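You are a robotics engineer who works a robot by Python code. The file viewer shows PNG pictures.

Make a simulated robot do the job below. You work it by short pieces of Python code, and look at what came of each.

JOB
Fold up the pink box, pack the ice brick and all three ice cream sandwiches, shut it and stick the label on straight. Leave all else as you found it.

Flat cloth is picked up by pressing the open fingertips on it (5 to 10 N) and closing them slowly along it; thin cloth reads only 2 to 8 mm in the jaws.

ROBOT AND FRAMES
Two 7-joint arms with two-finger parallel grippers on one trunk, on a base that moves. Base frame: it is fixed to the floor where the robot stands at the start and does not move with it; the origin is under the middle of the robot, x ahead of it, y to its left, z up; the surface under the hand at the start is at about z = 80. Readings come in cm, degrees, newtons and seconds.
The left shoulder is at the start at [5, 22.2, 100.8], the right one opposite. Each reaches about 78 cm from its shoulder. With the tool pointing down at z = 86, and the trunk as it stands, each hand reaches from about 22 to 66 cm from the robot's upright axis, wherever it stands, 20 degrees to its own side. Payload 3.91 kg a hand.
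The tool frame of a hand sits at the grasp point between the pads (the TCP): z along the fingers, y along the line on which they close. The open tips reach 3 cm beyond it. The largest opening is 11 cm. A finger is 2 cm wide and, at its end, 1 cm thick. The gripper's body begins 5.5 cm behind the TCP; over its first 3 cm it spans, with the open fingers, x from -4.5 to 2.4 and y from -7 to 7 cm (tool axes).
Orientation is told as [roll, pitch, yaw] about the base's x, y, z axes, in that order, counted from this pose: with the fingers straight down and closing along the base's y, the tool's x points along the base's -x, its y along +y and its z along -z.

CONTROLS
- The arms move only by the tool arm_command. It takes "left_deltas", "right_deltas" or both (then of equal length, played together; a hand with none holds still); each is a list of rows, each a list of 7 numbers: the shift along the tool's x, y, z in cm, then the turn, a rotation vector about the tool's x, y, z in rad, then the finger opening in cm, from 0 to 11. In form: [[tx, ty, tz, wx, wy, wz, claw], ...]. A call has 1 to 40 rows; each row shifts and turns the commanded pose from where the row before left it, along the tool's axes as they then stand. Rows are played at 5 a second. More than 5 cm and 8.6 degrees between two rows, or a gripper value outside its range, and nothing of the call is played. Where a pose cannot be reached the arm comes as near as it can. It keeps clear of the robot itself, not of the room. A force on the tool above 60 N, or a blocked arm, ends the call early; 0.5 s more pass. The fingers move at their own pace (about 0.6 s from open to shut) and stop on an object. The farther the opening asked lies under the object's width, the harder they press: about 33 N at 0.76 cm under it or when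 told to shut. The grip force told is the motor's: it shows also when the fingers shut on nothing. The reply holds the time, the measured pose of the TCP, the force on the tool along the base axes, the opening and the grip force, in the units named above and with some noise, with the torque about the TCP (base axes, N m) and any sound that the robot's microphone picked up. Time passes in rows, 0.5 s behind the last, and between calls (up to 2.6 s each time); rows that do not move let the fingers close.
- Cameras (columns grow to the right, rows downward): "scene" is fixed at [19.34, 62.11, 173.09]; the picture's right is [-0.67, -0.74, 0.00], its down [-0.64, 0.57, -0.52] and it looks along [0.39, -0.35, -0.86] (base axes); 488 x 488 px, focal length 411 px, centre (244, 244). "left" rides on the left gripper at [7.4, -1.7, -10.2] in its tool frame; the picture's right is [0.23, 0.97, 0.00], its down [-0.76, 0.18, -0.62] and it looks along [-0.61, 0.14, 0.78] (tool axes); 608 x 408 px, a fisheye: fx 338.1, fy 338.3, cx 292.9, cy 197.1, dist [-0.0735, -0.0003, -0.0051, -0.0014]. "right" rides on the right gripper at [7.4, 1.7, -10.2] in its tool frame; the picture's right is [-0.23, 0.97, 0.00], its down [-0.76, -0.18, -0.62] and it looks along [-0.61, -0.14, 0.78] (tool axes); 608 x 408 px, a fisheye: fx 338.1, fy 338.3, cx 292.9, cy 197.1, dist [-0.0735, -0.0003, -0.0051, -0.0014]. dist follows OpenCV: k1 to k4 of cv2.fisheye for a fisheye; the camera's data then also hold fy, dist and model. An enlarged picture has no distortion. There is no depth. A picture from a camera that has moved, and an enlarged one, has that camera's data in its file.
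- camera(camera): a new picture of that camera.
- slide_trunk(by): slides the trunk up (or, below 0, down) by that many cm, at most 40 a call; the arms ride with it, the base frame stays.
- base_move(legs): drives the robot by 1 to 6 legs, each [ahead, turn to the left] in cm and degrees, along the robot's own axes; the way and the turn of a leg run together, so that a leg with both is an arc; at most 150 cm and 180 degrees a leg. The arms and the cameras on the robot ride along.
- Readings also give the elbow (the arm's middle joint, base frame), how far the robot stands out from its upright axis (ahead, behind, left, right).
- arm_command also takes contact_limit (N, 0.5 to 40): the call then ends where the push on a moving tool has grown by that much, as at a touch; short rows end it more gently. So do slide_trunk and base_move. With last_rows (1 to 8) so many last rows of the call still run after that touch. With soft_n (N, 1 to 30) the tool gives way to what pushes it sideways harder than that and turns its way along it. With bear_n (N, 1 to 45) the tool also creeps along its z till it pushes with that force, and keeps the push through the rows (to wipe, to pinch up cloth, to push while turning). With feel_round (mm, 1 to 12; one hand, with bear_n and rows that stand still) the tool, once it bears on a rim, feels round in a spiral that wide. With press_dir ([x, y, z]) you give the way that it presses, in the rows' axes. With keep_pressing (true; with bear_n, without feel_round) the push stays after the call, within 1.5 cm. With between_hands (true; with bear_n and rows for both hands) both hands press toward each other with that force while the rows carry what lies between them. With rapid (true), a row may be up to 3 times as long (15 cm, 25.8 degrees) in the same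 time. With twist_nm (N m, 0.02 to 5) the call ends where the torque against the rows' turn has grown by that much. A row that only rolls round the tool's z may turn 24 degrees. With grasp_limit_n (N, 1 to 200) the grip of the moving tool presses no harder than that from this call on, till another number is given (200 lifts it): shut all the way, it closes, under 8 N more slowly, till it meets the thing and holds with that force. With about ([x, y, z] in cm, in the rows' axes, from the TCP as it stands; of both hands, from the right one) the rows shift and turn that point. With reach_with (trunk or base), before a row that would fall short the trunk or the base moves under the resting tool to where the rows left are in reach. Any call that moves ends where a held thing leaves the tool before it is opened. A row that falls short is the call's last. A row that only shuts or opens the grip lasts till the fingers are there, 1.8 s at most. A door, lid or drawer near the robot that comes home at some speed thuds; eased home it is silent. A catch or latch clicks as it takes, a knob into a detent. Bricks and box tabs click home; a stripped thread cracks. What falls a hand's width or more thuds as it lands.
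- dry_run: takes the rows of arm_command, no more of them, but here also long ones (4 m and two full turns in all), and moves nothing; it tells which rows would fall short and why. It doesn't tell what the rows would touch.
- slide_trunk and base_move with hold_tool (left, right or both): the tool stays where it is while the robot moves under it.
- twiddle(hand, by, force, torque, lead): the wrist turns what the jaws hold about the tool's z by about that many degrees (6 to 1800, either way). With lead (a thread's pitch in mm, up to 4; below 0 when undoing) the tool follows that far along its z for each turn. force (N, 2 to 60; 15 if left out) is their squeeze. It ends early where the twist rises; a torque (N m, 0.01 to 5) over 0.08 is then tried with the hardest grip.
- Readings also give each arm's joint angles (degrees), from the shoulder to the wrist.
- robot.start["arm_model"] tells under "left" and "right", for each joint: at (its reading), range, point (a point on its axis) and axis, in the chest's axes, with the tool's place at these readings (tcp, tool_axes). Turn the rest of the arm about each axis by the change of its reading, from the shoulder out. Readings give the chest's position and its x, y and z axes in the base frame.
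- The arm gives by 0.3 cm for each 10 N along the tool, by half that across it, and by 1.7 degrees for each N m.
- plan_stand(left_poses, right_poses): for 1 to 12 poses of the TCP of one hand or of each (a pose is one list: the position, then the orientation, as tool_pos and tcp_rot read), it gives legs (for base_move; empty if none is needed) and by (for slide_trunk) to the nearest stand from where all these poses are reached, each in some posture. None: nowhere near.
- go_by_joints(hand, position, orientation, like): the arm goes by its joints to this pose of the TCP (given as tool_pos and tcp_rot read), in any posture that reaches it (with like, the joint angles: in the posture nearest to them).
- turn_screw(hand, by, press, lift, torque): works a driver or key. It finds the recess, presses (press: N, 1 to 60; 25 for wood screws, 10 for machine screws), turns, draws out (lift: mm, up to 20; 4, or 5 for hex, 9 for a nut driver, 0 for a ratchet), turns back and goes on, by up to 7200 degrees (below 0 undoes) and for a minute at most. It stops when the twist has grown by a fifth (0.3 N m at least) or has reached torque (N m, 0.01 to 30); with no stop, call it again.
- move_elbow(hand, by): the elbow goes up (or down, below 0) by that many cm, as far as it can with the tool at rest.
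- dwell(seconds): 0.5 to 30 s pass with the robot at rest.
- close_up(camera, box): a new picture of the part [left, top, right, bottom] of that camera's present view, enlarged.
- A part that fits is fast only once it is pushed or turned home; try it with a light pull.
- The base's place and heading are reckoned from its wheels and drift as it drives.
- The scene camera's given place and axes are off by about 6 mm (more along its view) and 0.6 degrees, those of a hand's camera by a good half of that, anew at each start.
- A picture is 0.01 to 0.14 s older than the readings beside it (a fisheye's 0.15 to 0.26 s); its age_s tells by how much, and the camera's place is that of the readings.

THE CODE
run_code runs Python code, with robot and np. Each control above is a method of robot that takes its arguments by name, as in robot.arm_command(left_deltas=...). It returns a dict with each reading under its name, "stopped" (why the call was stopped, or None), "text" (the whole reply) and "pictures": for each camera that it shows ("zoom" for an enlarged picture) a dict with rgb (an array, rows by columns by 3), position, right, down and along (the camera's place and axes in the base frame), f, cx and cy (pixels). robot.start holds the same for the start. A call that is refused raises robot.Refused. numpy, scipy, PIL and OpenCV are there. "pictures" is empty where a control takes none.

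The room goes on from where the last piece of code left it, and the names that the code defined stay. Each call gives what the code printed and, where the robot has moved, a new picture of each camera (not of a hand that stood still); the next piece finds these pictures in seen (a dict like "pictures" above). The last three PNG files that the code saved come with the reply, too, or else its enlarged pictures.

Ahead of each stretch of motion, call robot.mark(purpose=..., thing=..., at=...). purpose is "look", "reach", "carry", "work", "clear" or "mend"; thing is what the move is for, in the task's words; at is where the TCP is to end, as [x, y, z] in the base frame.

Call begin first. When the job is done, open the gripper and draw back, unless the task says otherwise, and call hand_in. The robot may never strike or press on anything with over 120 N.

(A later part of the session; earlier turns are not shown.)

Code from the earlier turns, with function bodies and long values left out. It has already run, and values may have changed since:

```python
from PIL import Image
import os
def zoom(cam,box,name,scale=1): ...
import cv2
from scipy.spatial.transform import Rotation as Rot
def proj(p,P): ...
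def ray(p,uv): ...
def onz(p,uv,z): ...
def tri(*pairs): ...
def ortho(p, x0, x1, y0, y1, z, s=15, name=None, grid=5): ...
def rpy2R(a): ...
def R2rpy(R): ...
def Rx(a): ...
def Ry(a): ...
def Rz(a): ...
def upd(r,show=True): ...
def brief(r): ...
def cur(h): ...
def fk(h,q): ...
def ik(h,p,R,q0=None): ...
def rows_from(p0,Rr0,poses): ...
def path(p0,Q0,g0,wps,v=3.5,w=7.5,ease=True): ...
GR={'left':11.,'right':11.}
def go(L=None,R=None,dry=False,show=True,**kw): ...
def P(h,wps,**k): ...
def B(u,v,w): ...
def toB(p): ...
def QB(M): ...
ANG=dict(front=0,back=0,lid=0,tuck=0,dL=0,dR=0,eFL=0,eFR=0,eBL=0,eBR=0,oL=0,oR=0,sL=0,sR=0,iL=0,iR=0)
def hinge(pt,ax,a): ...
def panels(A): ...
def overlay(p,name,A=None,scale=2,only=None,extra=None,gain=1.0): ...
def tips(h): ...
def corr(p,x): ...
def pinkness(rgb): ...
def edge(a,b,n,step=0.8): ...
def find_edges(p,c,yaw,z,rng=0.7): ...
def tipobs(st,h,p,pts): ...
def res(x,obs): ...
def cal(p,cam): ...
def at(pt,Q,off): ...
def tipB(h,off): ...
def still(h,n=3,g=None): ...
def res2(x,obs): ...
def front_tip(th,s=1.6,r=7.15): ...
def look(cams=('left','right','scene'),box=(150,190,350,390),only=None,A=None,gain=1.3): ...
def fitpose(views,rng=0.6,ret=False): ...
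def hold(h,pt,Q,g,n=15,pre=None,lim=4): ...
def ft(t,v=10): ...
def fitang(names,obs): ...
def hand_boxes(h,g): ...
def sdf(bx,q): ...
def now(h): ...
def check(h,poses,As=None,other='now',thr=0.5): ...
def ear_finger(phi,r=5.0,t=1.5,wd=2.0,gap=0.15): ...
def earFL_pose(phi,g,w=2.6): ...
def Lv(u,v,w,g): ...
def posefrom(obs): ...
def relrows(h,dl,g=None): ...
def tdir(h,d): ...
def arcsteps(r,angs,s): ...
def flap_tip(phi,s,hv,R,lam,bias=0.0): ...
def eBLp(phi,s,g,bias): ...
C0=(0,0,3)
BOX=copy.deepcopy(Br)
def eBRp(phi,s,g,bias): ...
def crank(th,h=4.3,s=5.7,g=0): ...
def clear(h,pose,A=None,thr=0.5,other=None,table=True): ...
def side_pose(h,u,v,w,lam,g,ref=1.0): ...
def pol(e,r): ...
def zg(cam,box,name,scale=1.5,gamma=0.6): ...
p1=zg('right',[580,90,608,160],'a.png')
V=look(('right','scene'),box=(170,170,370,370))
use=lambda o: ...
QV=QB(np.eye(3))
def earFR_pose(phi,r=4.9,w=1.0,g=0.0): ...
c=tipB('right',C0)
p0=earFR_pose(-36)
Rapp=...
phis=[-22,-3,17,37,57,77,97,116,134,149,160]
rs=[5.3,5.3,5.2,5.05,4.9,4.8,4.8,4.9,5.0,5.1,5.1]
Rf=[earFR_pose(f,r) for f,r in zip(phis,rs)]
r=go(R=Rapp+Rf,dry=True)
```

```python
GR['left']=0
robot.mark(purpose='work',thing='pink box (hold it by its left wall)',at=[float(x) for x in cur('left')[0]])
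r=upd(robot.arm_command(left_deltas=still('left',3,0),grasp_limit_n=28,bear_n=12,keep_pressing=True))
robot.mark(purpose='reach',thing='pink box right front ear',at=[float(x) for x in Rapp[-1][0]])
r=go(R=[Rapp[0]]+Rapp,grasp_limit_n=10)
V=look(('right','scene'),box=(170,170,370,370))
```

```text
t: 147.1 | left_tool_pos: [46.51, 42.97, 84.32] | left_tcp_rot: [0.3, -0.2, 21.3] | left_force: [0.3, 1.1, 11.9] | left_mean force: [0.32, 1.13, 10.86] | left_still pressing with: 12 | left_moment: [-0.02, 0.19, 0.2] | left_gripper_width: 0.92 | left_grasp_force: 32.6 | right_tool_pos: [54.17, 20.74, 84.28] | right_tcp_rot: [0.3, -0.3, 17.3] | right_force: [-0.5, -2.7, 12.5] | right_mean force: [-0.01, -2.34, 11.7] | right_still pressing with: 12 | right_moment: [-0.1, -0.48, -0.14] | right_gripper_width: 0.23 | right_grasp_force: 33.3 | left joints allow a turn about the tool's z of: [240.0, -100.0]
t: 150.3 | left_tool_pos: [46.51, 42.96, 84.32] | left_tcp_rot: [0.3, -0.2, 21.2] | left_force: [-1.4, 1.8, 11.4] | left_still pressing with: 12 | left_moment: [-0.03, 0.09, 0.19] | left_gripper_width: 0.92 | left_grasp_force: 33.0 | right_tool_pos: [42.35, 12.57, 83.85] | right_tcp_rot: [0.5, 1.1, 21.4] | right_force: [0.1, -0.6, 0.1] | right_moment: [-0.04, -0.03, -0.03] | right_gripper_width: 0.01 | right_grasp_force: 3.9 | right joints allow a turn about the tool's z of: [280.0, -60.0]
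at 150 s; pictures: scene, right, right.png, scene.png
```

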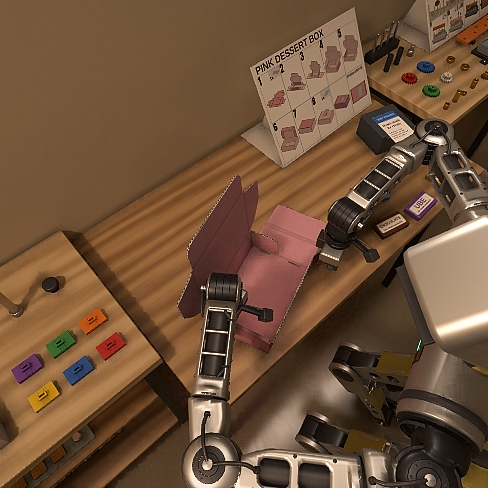

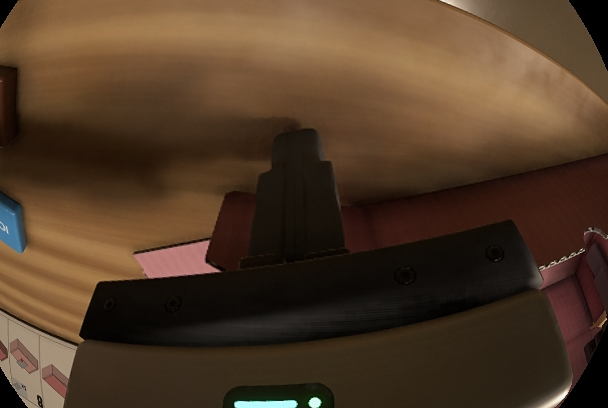

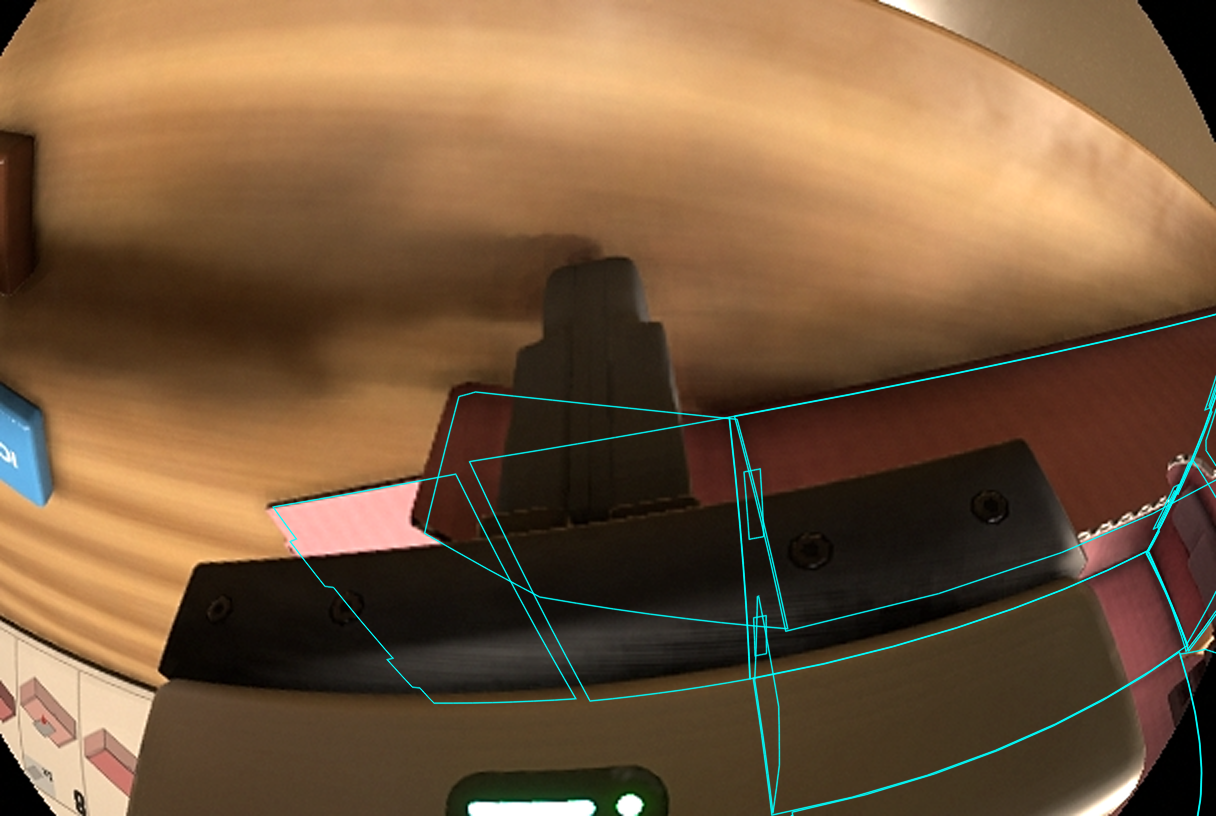

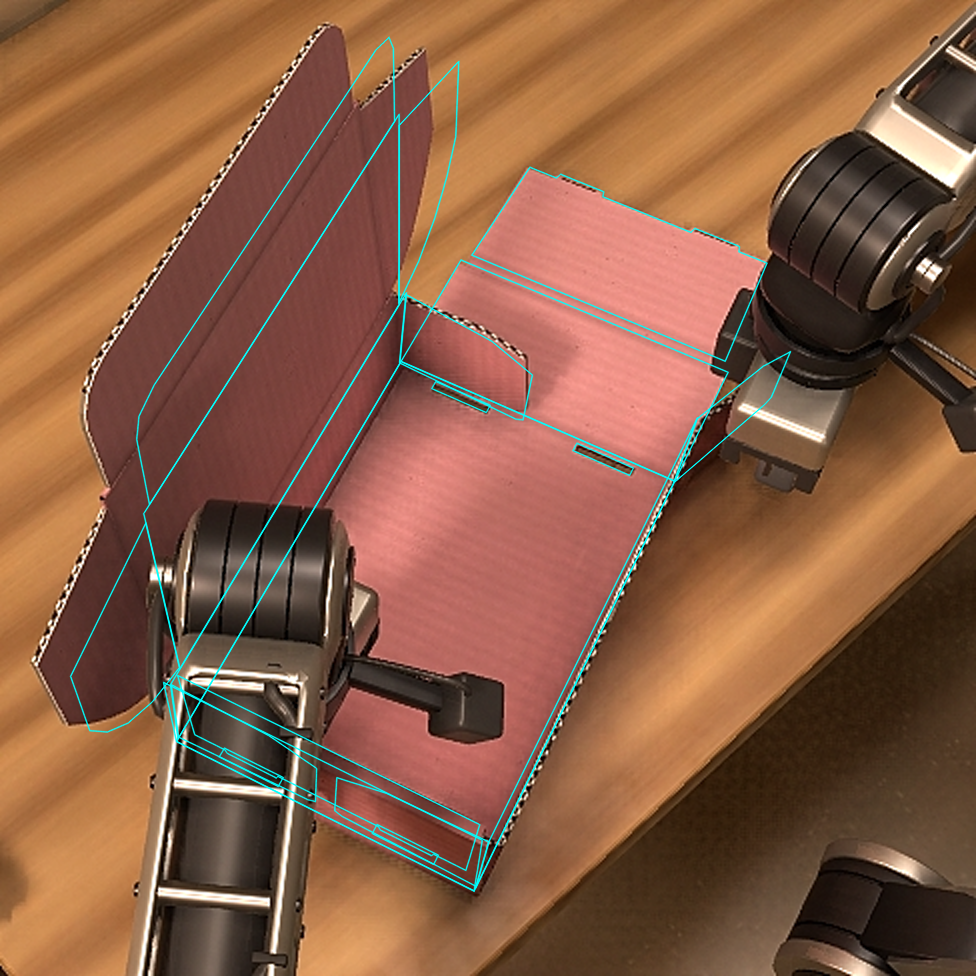

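```python
ANG.update(back=87,lid=-4,eBR=88)
robot.mark(purpose='work',thing='pink box right front ear',at=[float(x) for x in Rf[-1][0]])
r=go(R=Rf,contact_limit=10)
print(tipB('right',C0))
ANG['eFR']=160
V=look(('right','scene'),box=(190,190,350,350))
```

```text
t: 158.2 | left_tool_pos: [46.52, 42.96, 84.32] | left_tcp_rot: [0.2, -0.1, 21.2] | left_force: [-1.6, 1.8, 11.7] | left_still pressing with: 12 | left_moment: [-0.01, 0.14, 0.14] | left_gripper_width: 0.92 | left_grasp_force: 32.7 | right_tool_pos: [47.28, 21.99, 84.0] | right_tcp_rot: [-0.2, 0.2, 21.5] | right_force: [1.2, -0.1, 0.2] | right_moment: [0.04, -0.03, 0.04] | right_gripper_width: 0.01 | right_grasp_force: 3.8 | right joints allow a turn about the tool's z of: [280.0, -60.0]
[-4.72 -7.77  0.97]
at 158 s; pictures: scene, right, right.png, scene.png
```

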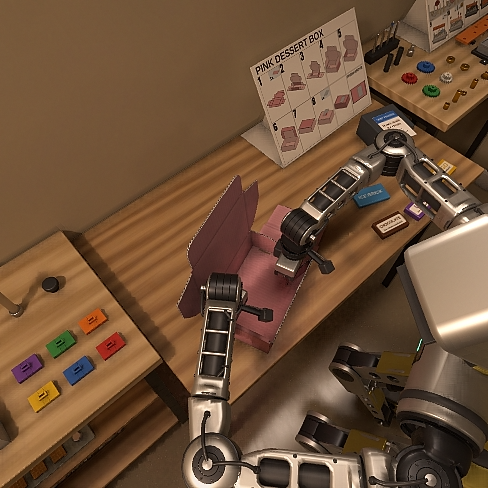

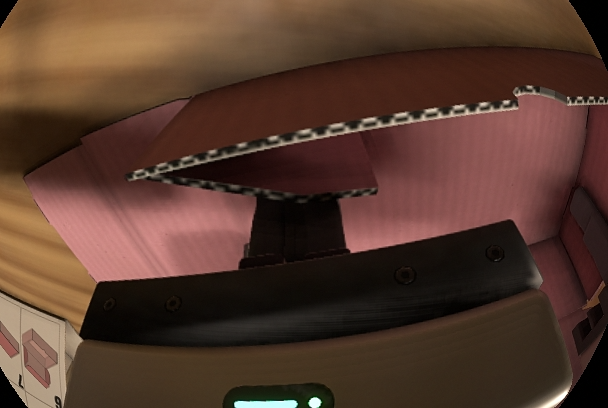

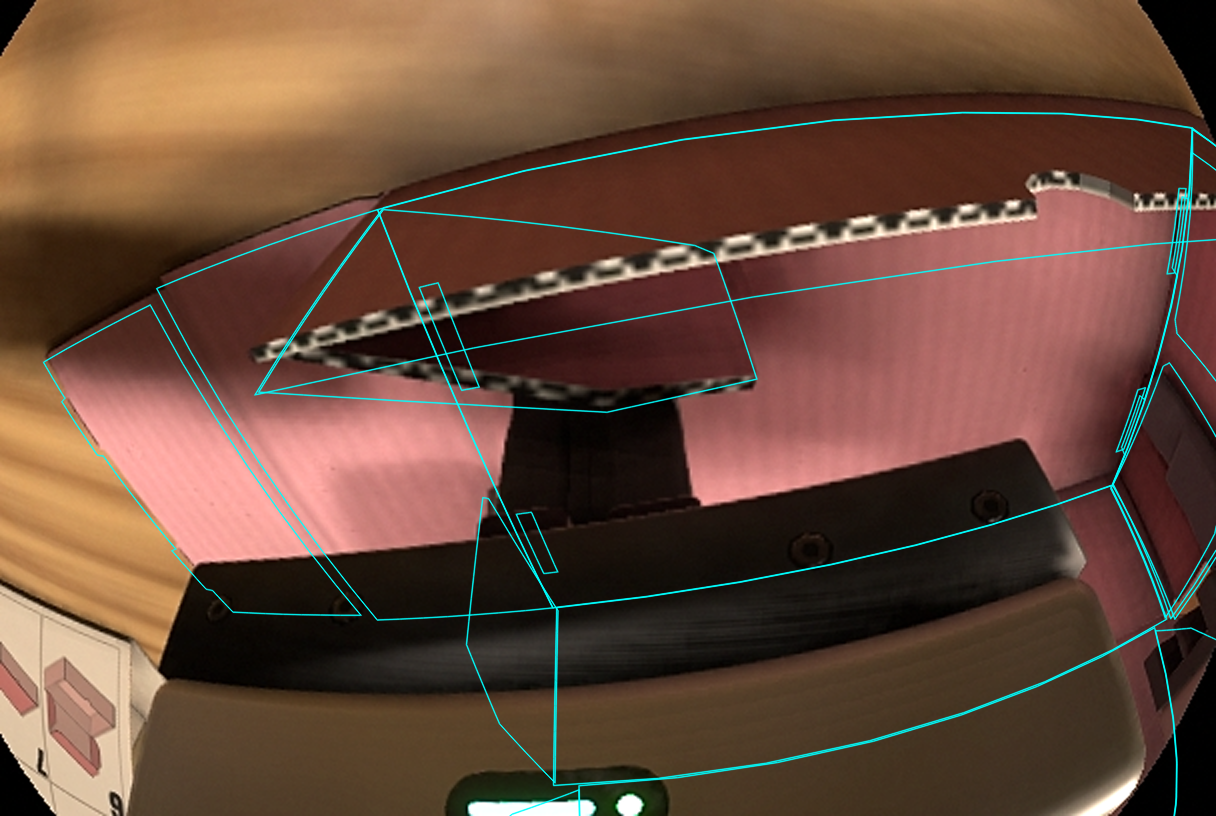

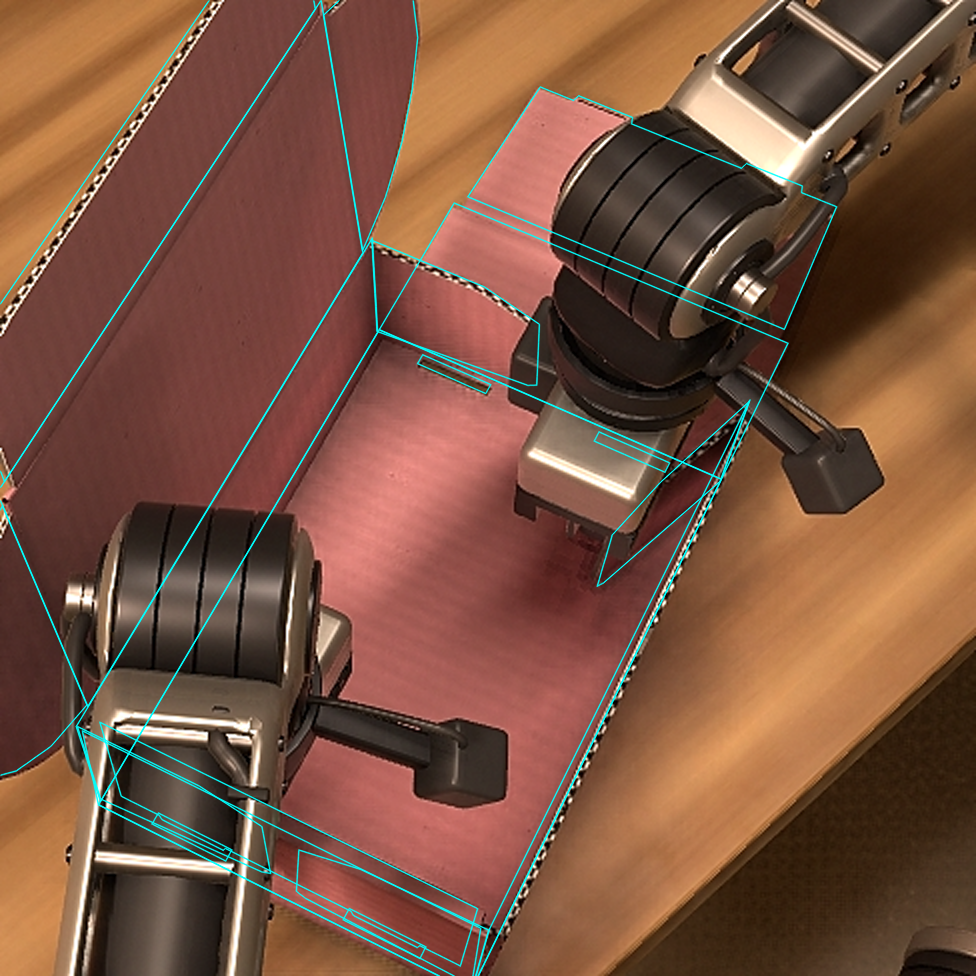

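```python
p=earFR_pose(167,5.1)
r=go(R=[p]*13,show=False)
Rout=[earFR_pose(f,r_) for f,r_ in((150,5.1),(128,5.0),(104,4.9),(80,4.9))]
Rout+=[(at((-3.0,-18,1.8),QB(Rx(6)),C0),QB(Rx(6)),0),(at((-1.7,-22,2.3),QB(Rx(12)),C0),QB(Rx(12)),0),(at((-0.4,-26,2.2),QB(Rx(19)),C0),QB(Rx(19)),0),side_pose('right',0.5,28.3,1.9,25,0),side_pose('right',0.5,28.6,1.35,25,0)]
ANG['eFR']=90; check('right',Rout[3:],thr=0.6)
robot.mark(purpose='reach',thing='pink box right side wall',at=[float(x) for x in Rout[-1][0]])
r=go(R=Rout)
ANG.update(eFR=90,front=85)
V=look(('right','scene'),box=(190,170,370,350))
```

```text
0 [ -3.6 -14.5   4. ] 0.0  []
1 [ -3.  -18.3   4.8] 0  []
2 [ -1.7 -22.6   5.2] 0  []
3 [ -0.4 -27.    5. ] 0  []
4 [  0.5 -30.5   4.2] 0  []
5 [  0.5 -30.8   3.6] 0  ['tip-/TABLE 0.53']
t: 163.3 | left_tool_pos: [46.52, 42.95, 84.32] | left_tcp_rot: [0.2, -0.1, 21.2] | left_force: [-0.7, 0.6, 9.2] | left_still pressing with: 12 | left_moment: [-0.02, 0.1, 0.11] | left_gripper_width: 0.91 | left_grasp_force: 32.9 | right_tool_pos: [60.47, 2.29, 83.72] | right_tcp_rot: [25.2, -0.3, 21.0] | right_force: [0.4, -0.5, -0.1] | right_moment: [-0.02, -0.02, 0.02] | right_gripper_width: 0.01 | right_grasp_force: 3.7 | right joints allow a turn about the tool's z of: [350.0, 0.0]
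at 163 s; pictures: scene, right, right.png, scene.png
```

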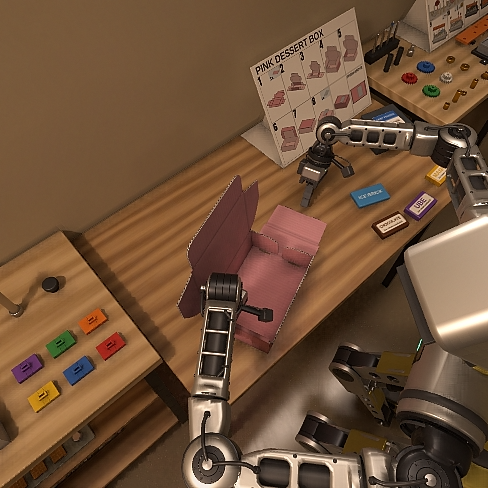

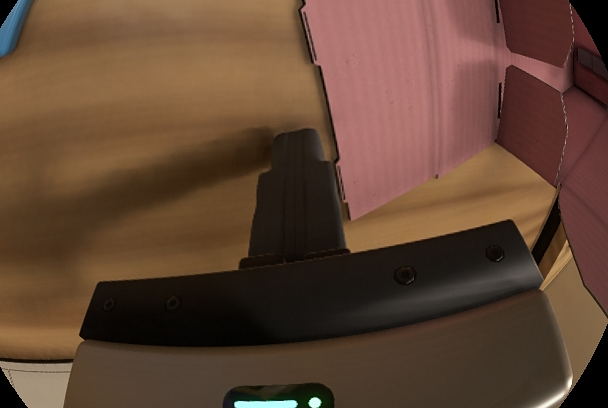

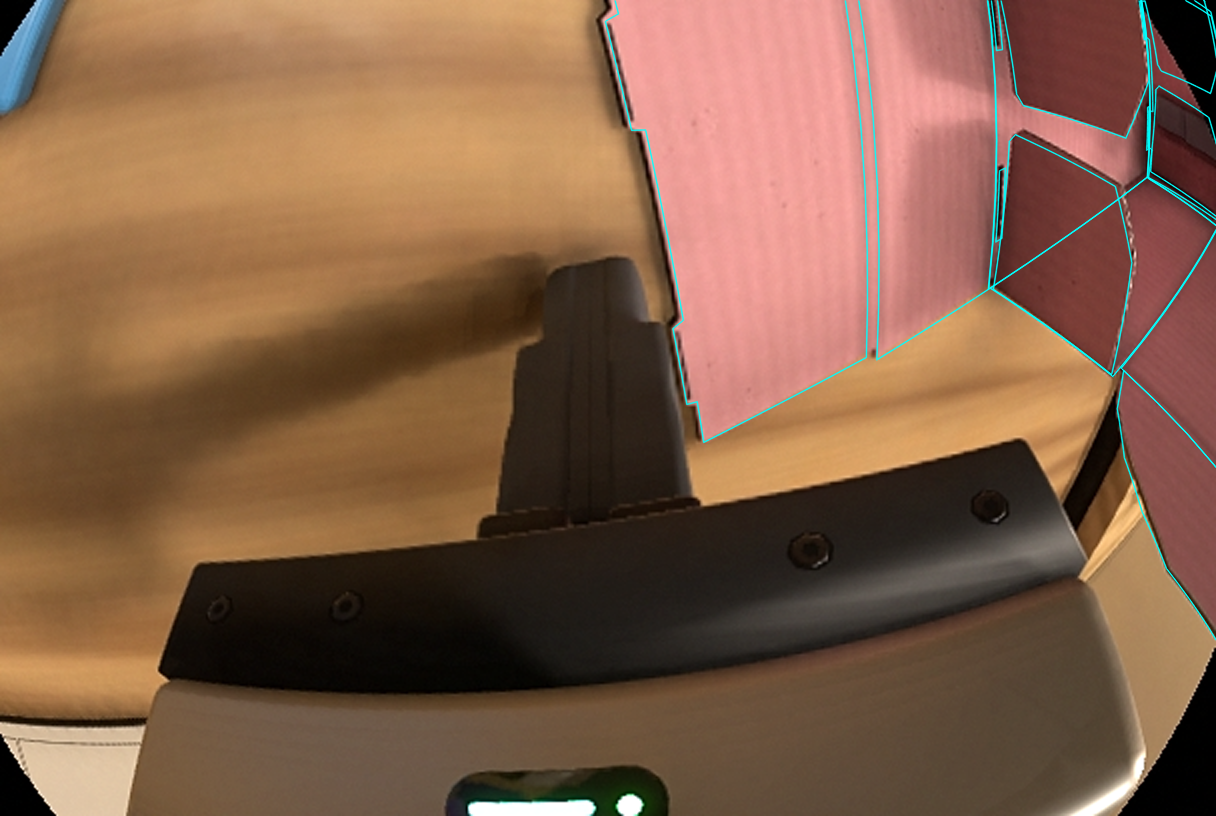

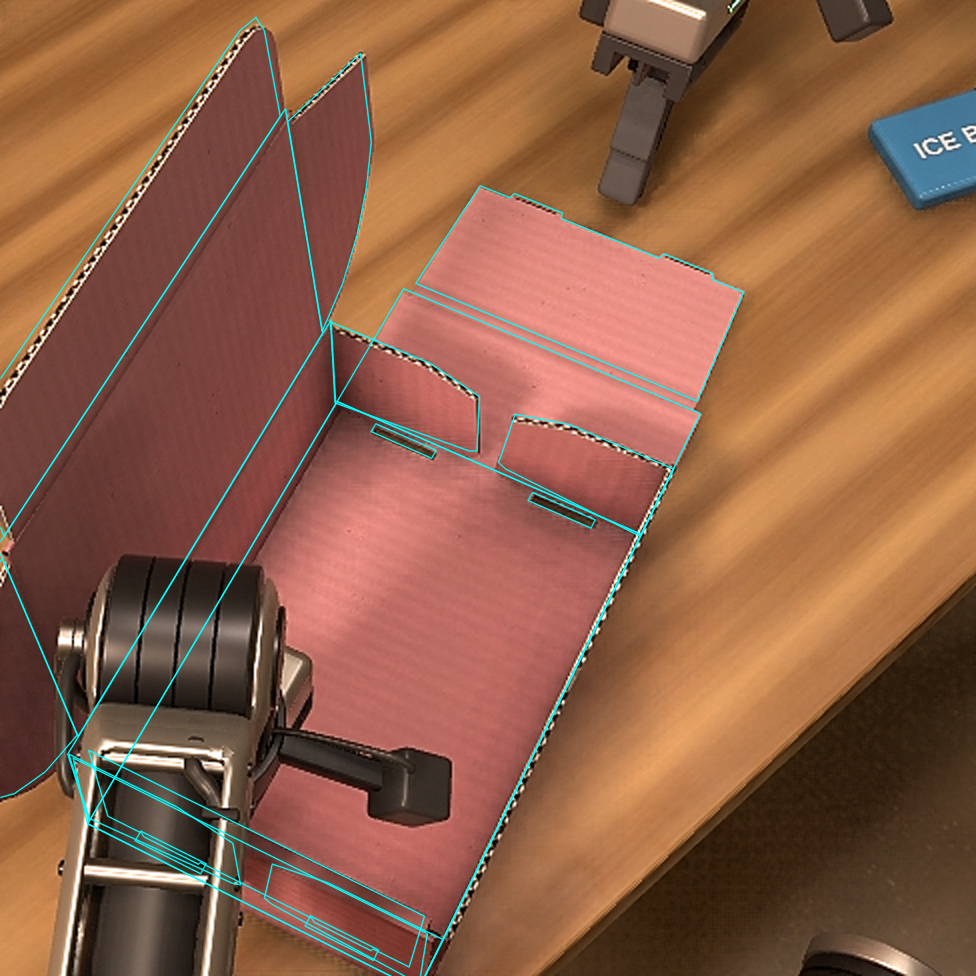

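```python
def tilt_poses(angs):
    p,Q=cur('left'); E0=B(0,12.35,0); ax=Rz(BOX['yaw'])@[1,0,0]; out=[]
    for a in angs:
        M=Rot.from_rotvec(ax*np.radians(a)).as_matrix(); out.append((E0+M@(p-E0),M@Q,0))
    return out
robot.mark(purpose='work',thing='pink box (tip it to free the right flap)',at=[float(x) for x in tilt_poses([-5.5])[0][0]])
r=go(L=tilt_poses([-1.5,-3.7,-5.5]))
V=look(('right','scene'),box=(190,170,370,350))
```

```text
t: 164.2 | left_tool_pos: [46.49, 43.35, 84.43] | left_tcp_rot: [-4.8, -0.3, 21.3] | left_force: [-0.7, 0.1, 11.4] | left_moment: [0.16, 0.01, -0.01] | left_gripper_width: 0.92 | left_grasp_force: 32.8 | right_tool_pos: [60.47, 2.33, 83.72] | right_tcp_rot: [25.2, -0.3, 21.0] | right_force: [-0.6, -0.1, -0.4] | right_moment: [0.0, 0.0, -0.01] | right_gripper_width: 0.01 | right_grasp_force: 3.8 | left joints allow a turn about the tool's z of: [230.0, -100.0]
at 164 s; pictures: scene, left, right.png, scene.png
```

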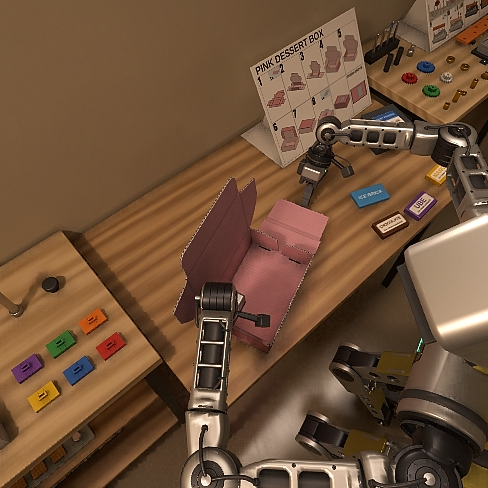

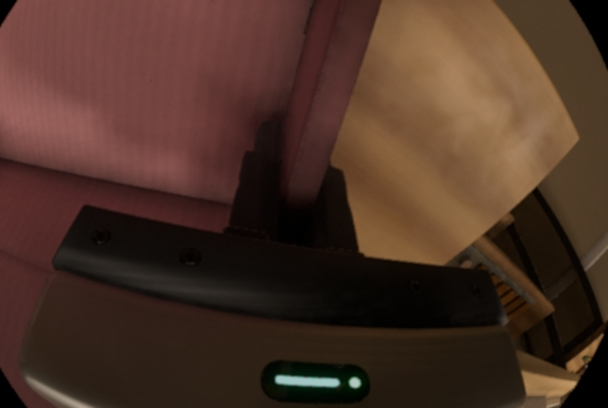

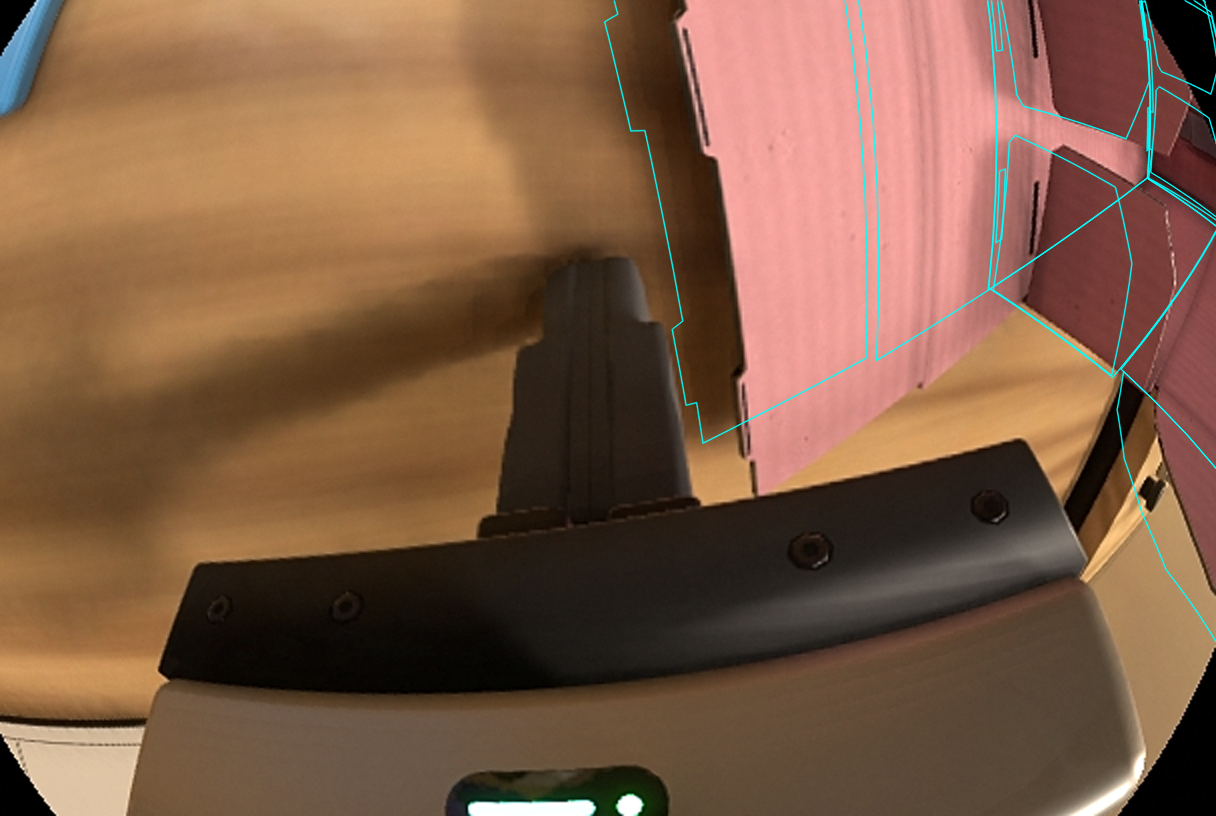

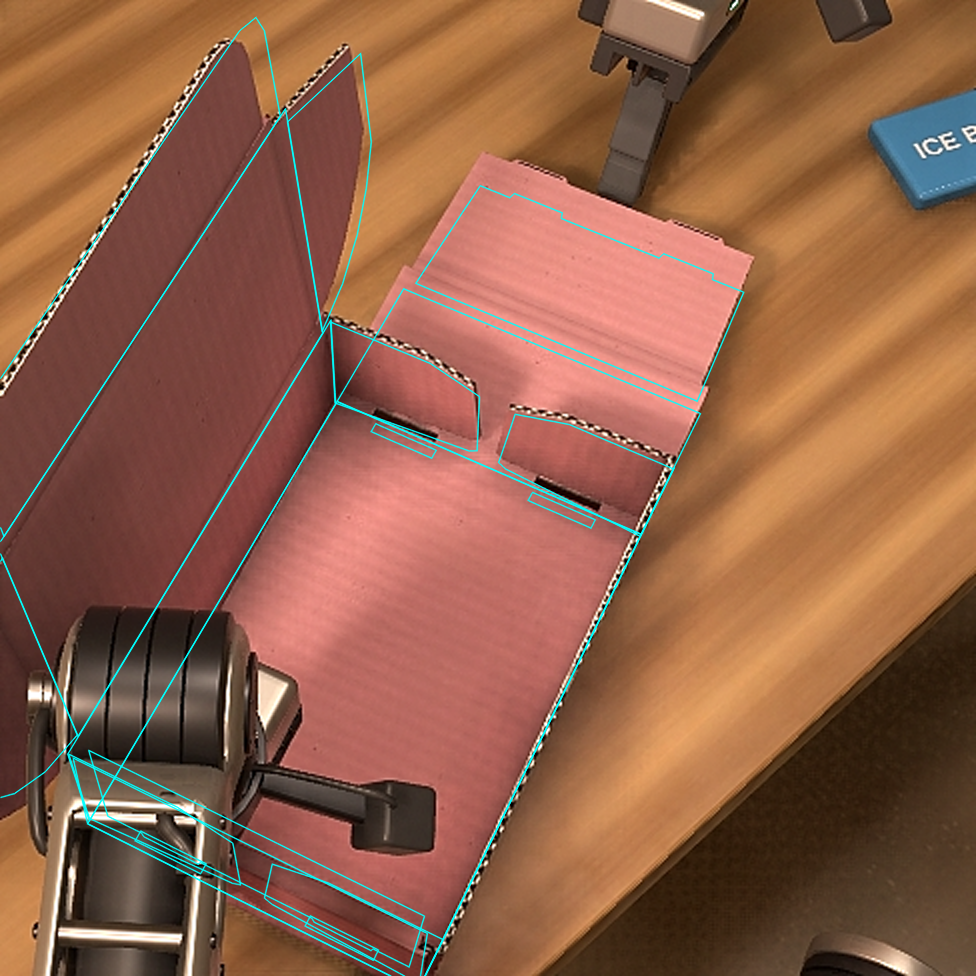

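```python
X,e=tri((V['right'],(718/2,157/2)),(V['scene'],(668/2,222/2))); print(toB(X),e)
ed=toB(X); v0=-ed[1]-(ed[2]-0.15-1.35)*np.tan(np.radians(25)); print('touch at',v0)
U=0.5
S1=[(U,27.4,1.35,25,0),(U,v0+0.1,1.4,25,0),(U,v0-0.15,2.2,26,0)]+[(U,*pol(e_,r_),l_,g) for e_,r_,l_,g in[(15,14.15,28,0),(24,14.0,30,0.5),(34,13.7,30,1.5),(45,13.2,30,2.5),(56,12.7,30,3.5),(68,12.4,30,4.5),(80,12.2,30,5.5)]]
Rf=[side_pose('right',*s) for s in S1]
Lf=tilt_poses([0,0,0,1.3,3.4,5.5])
go(Lf,Rf,dry=True)
```

```text
[ -2.72 -27.31   3.21] [0.03, 0.03]
touch at 26.51253239311709
dry: every row is in reach
at 164 s; pictures: scene
```

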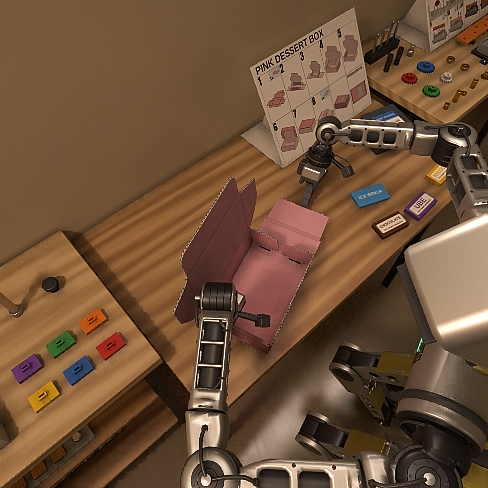

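```python
S1=[(U,27.5,1.55,25,0),(U,26.7,1.65,25,0),(U,26.4,2.4,26,0)]+[(U,*pol(e_,r_),l_,g) for e_,r_,l_,g in[(15,14.1,28,0),(24,13.95,30,0.5),(34,13.7,30,1.5),(45,13.2,30,2.5),(56,12.7,30,3.5),(68,12.4,30,4.5),(80,12.2,30,5.5)]]
Rf=[side_pose('right',*s) for s in S1]
robot.mark(purpose='work',thing='pink box right side wall',at=[float(x) for x in Rf[-1][0]])
r=go(Lf,Rf+[Rf[-1]])
ANG.update(oR=70,sR=12,iR=12)
V=look(('right','scene','left'),box=(190,170,370,350))
```

```text
t: 166.7 | left_tool_pos: [46.45, 43.07, 84.37] | left_tcp_rot: [0.4, -0.2, 21.5] | left_force: [-3.4, 4.2, 11.1] | left_moment: [0.07, 0.05, 0.03] | left_gripper_width: 0.91 | left_grasp_force: 32.8 | right_tool_pos: [56.28, 13.52, 92.78] | right_tcp_rot: [29.7, 0.2, 21.3] | right_force: [0.2, -0.9, 1.3] | right_moment: [0.01, -0.01, 0.02] | right_gripper_width: 5.54 | right_grasp_force: 0.0 | left joints allow a turn about the tool's z of: [240.0, -100.0] | right joints allow a turn about the tool's z of: [340.0, -20.0]
at 167 s; pictures: scene, right, left, right.png, scene.png, left.png
```

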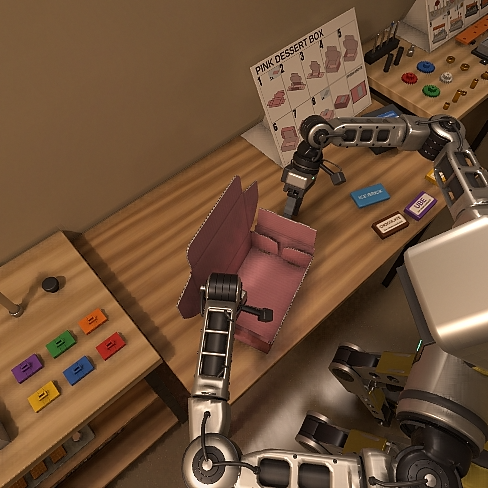

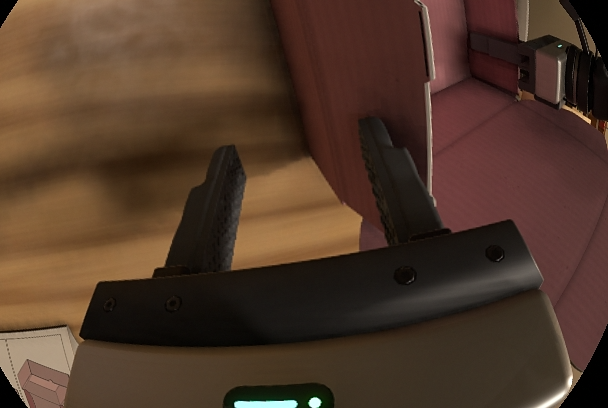

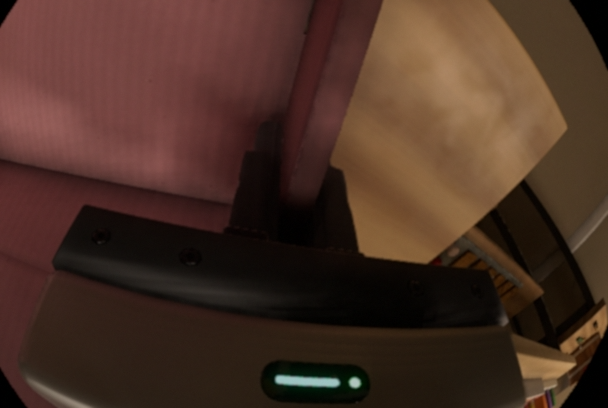

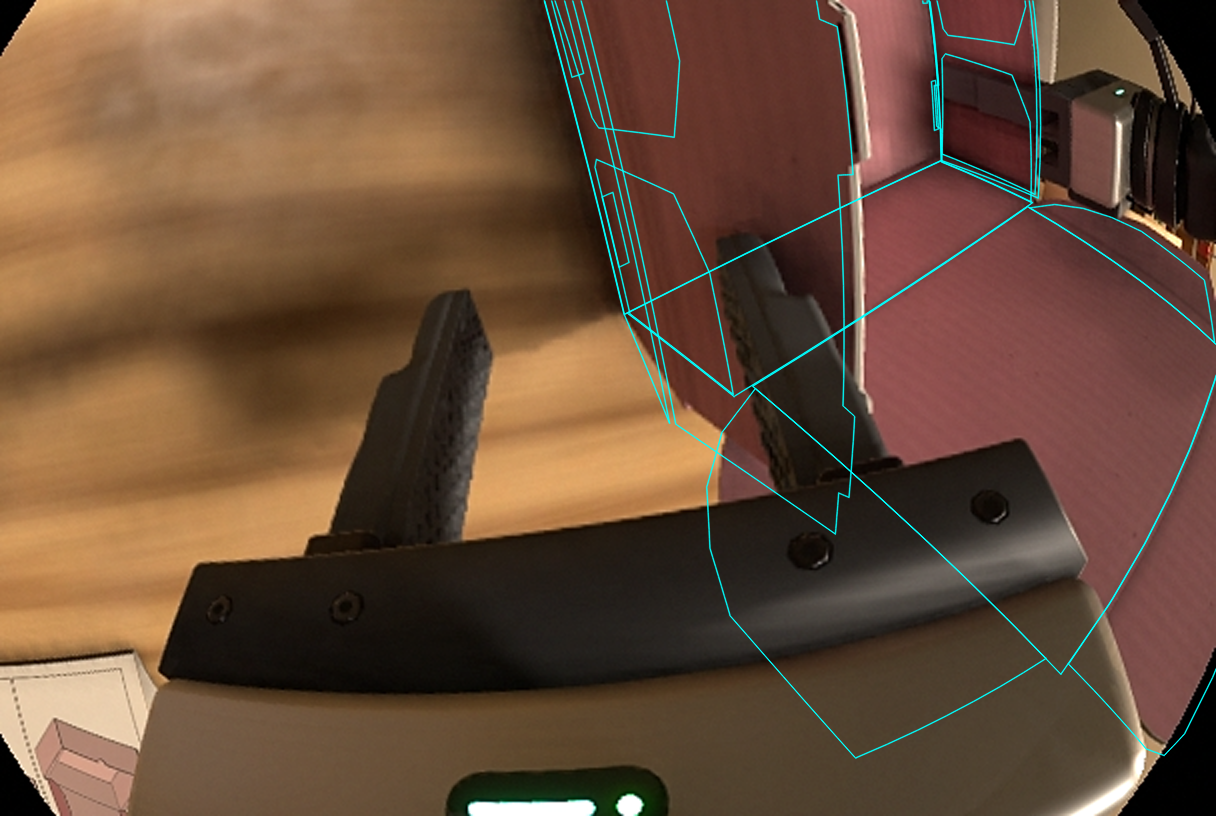

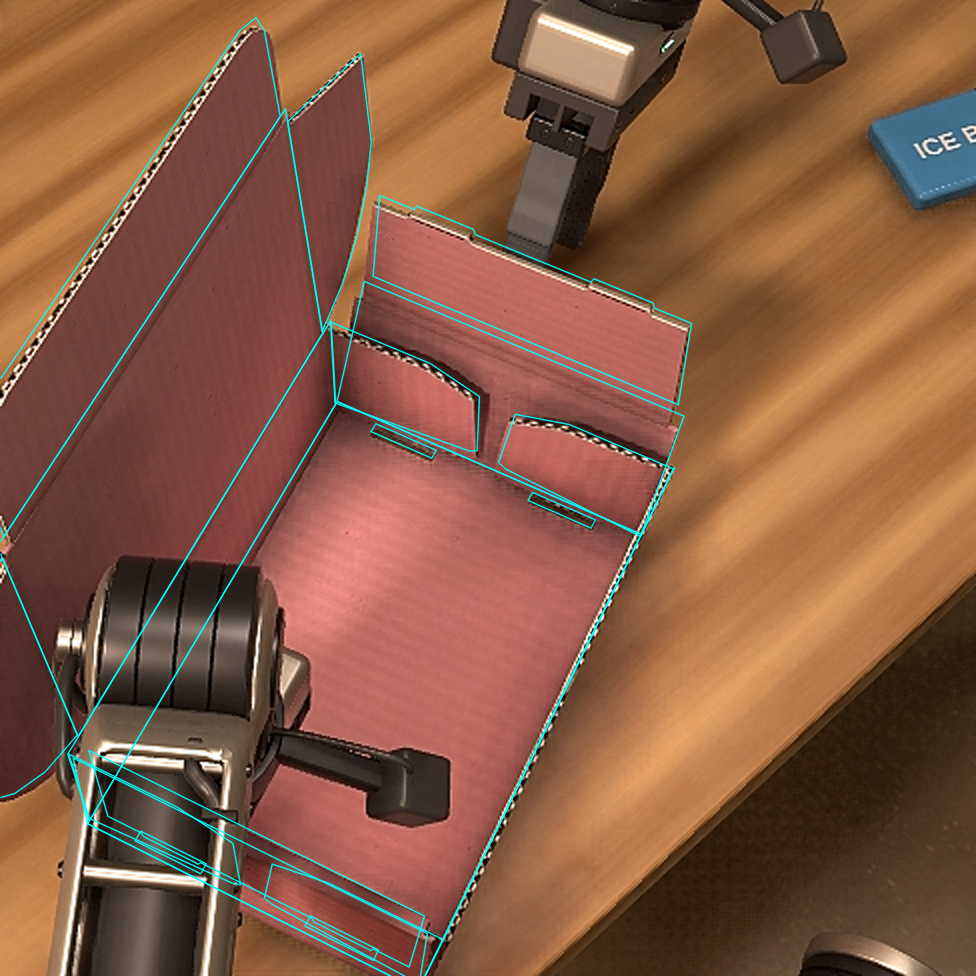

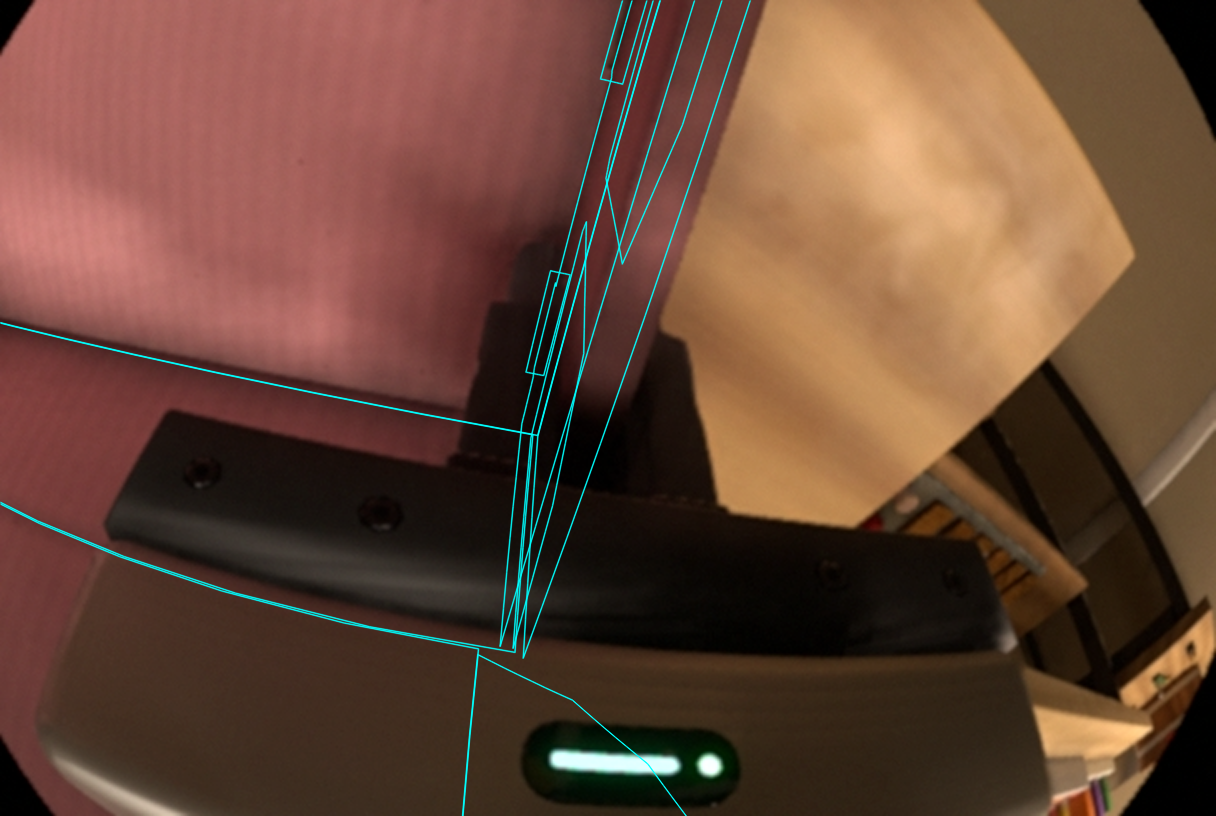

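```python
BOX['c'][:2]+=(Rz(BOX['yaw'])@[0,0.12,0])[:2]
S2=[(U,12.6,12.3,28,6.2),(U,10.6,12.1,26,6.8),(U,8.7,11.2,24,7.3),(U,7.4,9.9,22,7.5),(U,6.7,8.6,20,7.3)]
S3=[(U,7.3,7.3,17,6.0),(U,7.3,6.1,14,5.5),(U,7.7,4.6,9,4.95),(U,8.3,3.7,6,4.3),(U,9.1,3.0,3,3.5),(U,9.9,2.5,1,2.7)]
Rf=[side_pose('right',*s) for s in S2]+[side_pose('right',*s,ref=0) for s in S3]
robot.mark(purpose='work',thing='pink box right inner wall',at=[float(x) for x in Rf[-1][0]])
r=go(R=Rf,contact_limit=15,grasp_limit_n=200)
ANG.update(oR=90,sR=90,iR=74)
V=look(('right','scene'),box=(200,200,340,340))
```

```text
t: 172.6 | left_tool_pos: [46.48, 43.05, 84.37] | left_tcp_rot: [0.4, -0.2, 21.4] | left_force: [-1.8, 4.0, 11.3] | left_moment: [0.06, 0.03, -0.03] | left_gripper_width: 0.91 | left_grasp_force: 32.7 | right_tool_pos: [53.44, 20.66, 85.57] | right_tcp_rot: [1.3, -0.1, 21.3] | right_force: [0.9, 1.1, 1.0] | right_moment: [0.1, 0.01, 0.0] | right_gripper_width: 2.72 | right_grasp_force: 1.0 | right joints allow a turn about the tool's z of: [290.0, -50.0]
at 173 s; pictures: scene, right, right.png, scene.png
```

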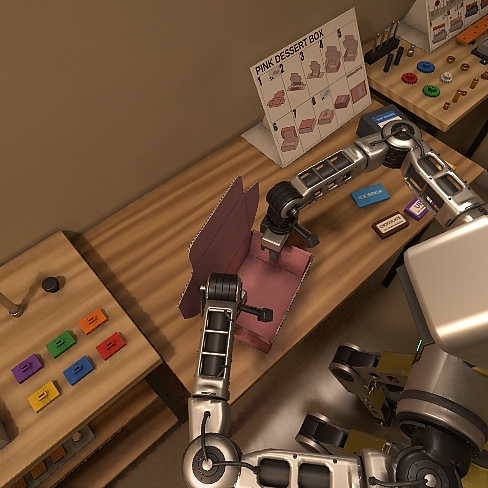

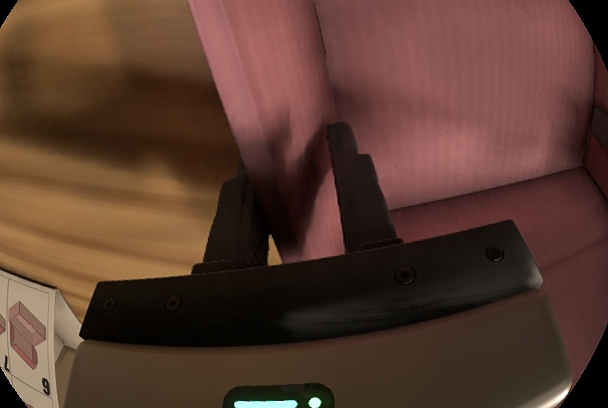

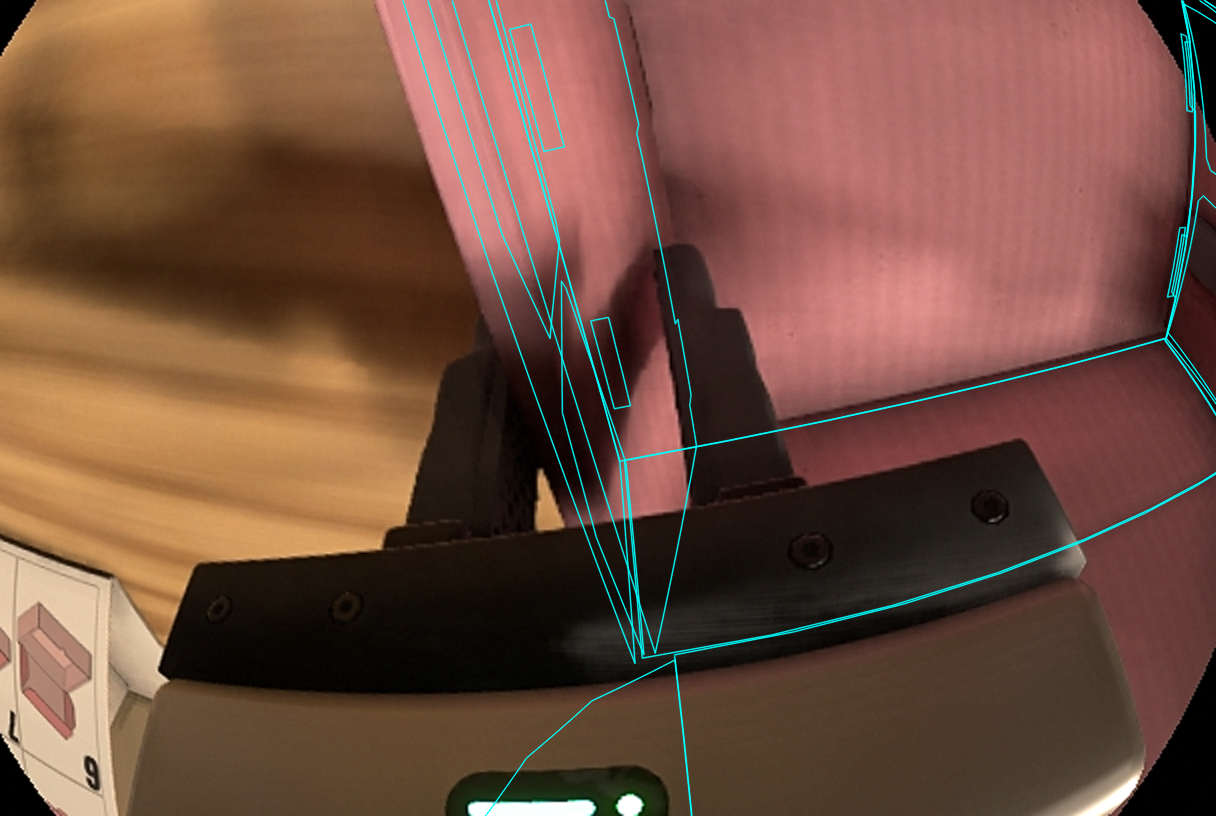

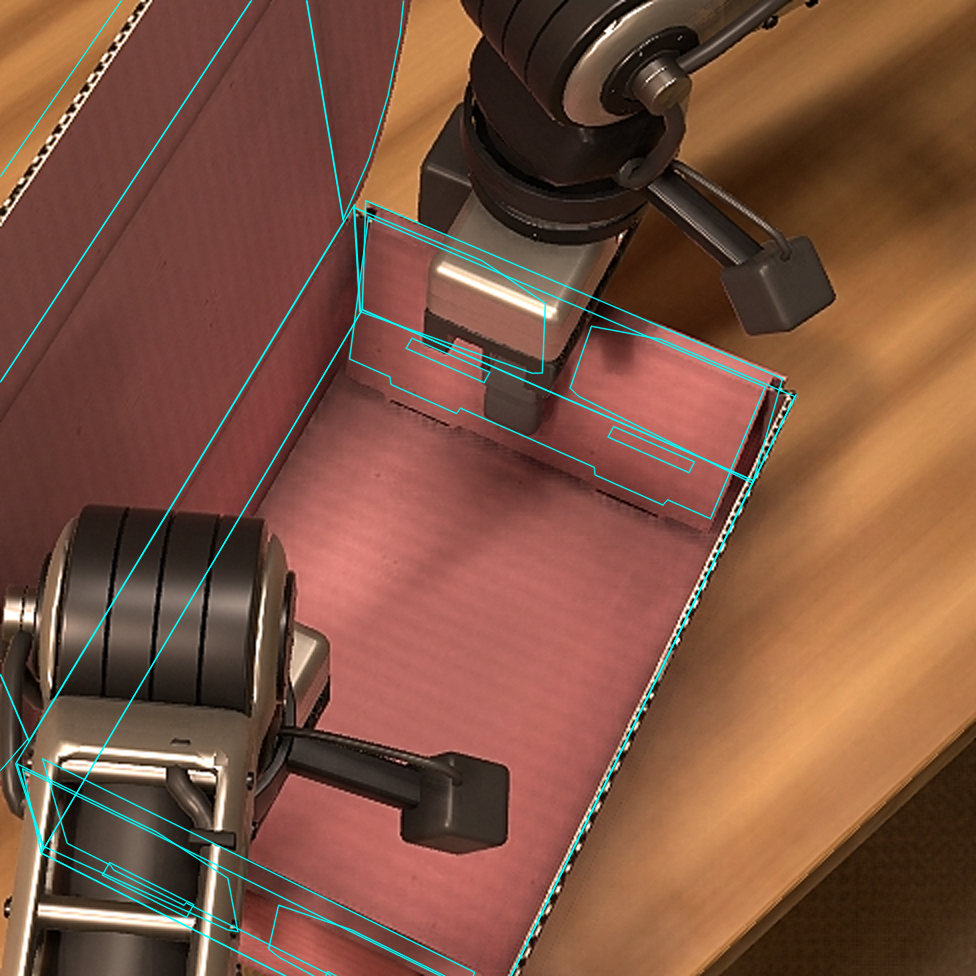

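```python
import inspect
print(BOX,ANG,GR,U,C0)
print(cur('right'),cur('left'))
```

```text
{'c': array([48.81, 31.04, 80.03]), 'yaw': np.float64(21.216018749746215)} {'front': 85, 'back': 87, 'lid': -4, 'tuck': 0, 'dL': 0, 'dR': 0, 'eFL': 90, 'eFR': 90, 'eBL': 91, 'eBR': 88, 'oL': 90, 'oR': 90, 'sL': 90, 'sR': 90, 'iL': 90, 'iR': 74} {'left': 0, 'right': 2.7} 0.5 (0, 0, 3)
(array([53.44, 20.66, 85.57]), array([[-0.93, -0.36, -0.01],
       [-0.36,  0.93,  0.02],
       [-0.  ,  0.02, -1.  ]])) (array([46.48, 43.05, 84.37]), array([[-0.93, -0.36,  0.  ],
       [-0.36,  0.93,  0.01],
       [-0.  ,  0.01, -1.  ]]))
at 173 s; pictures: none, as the robot has not moved
```

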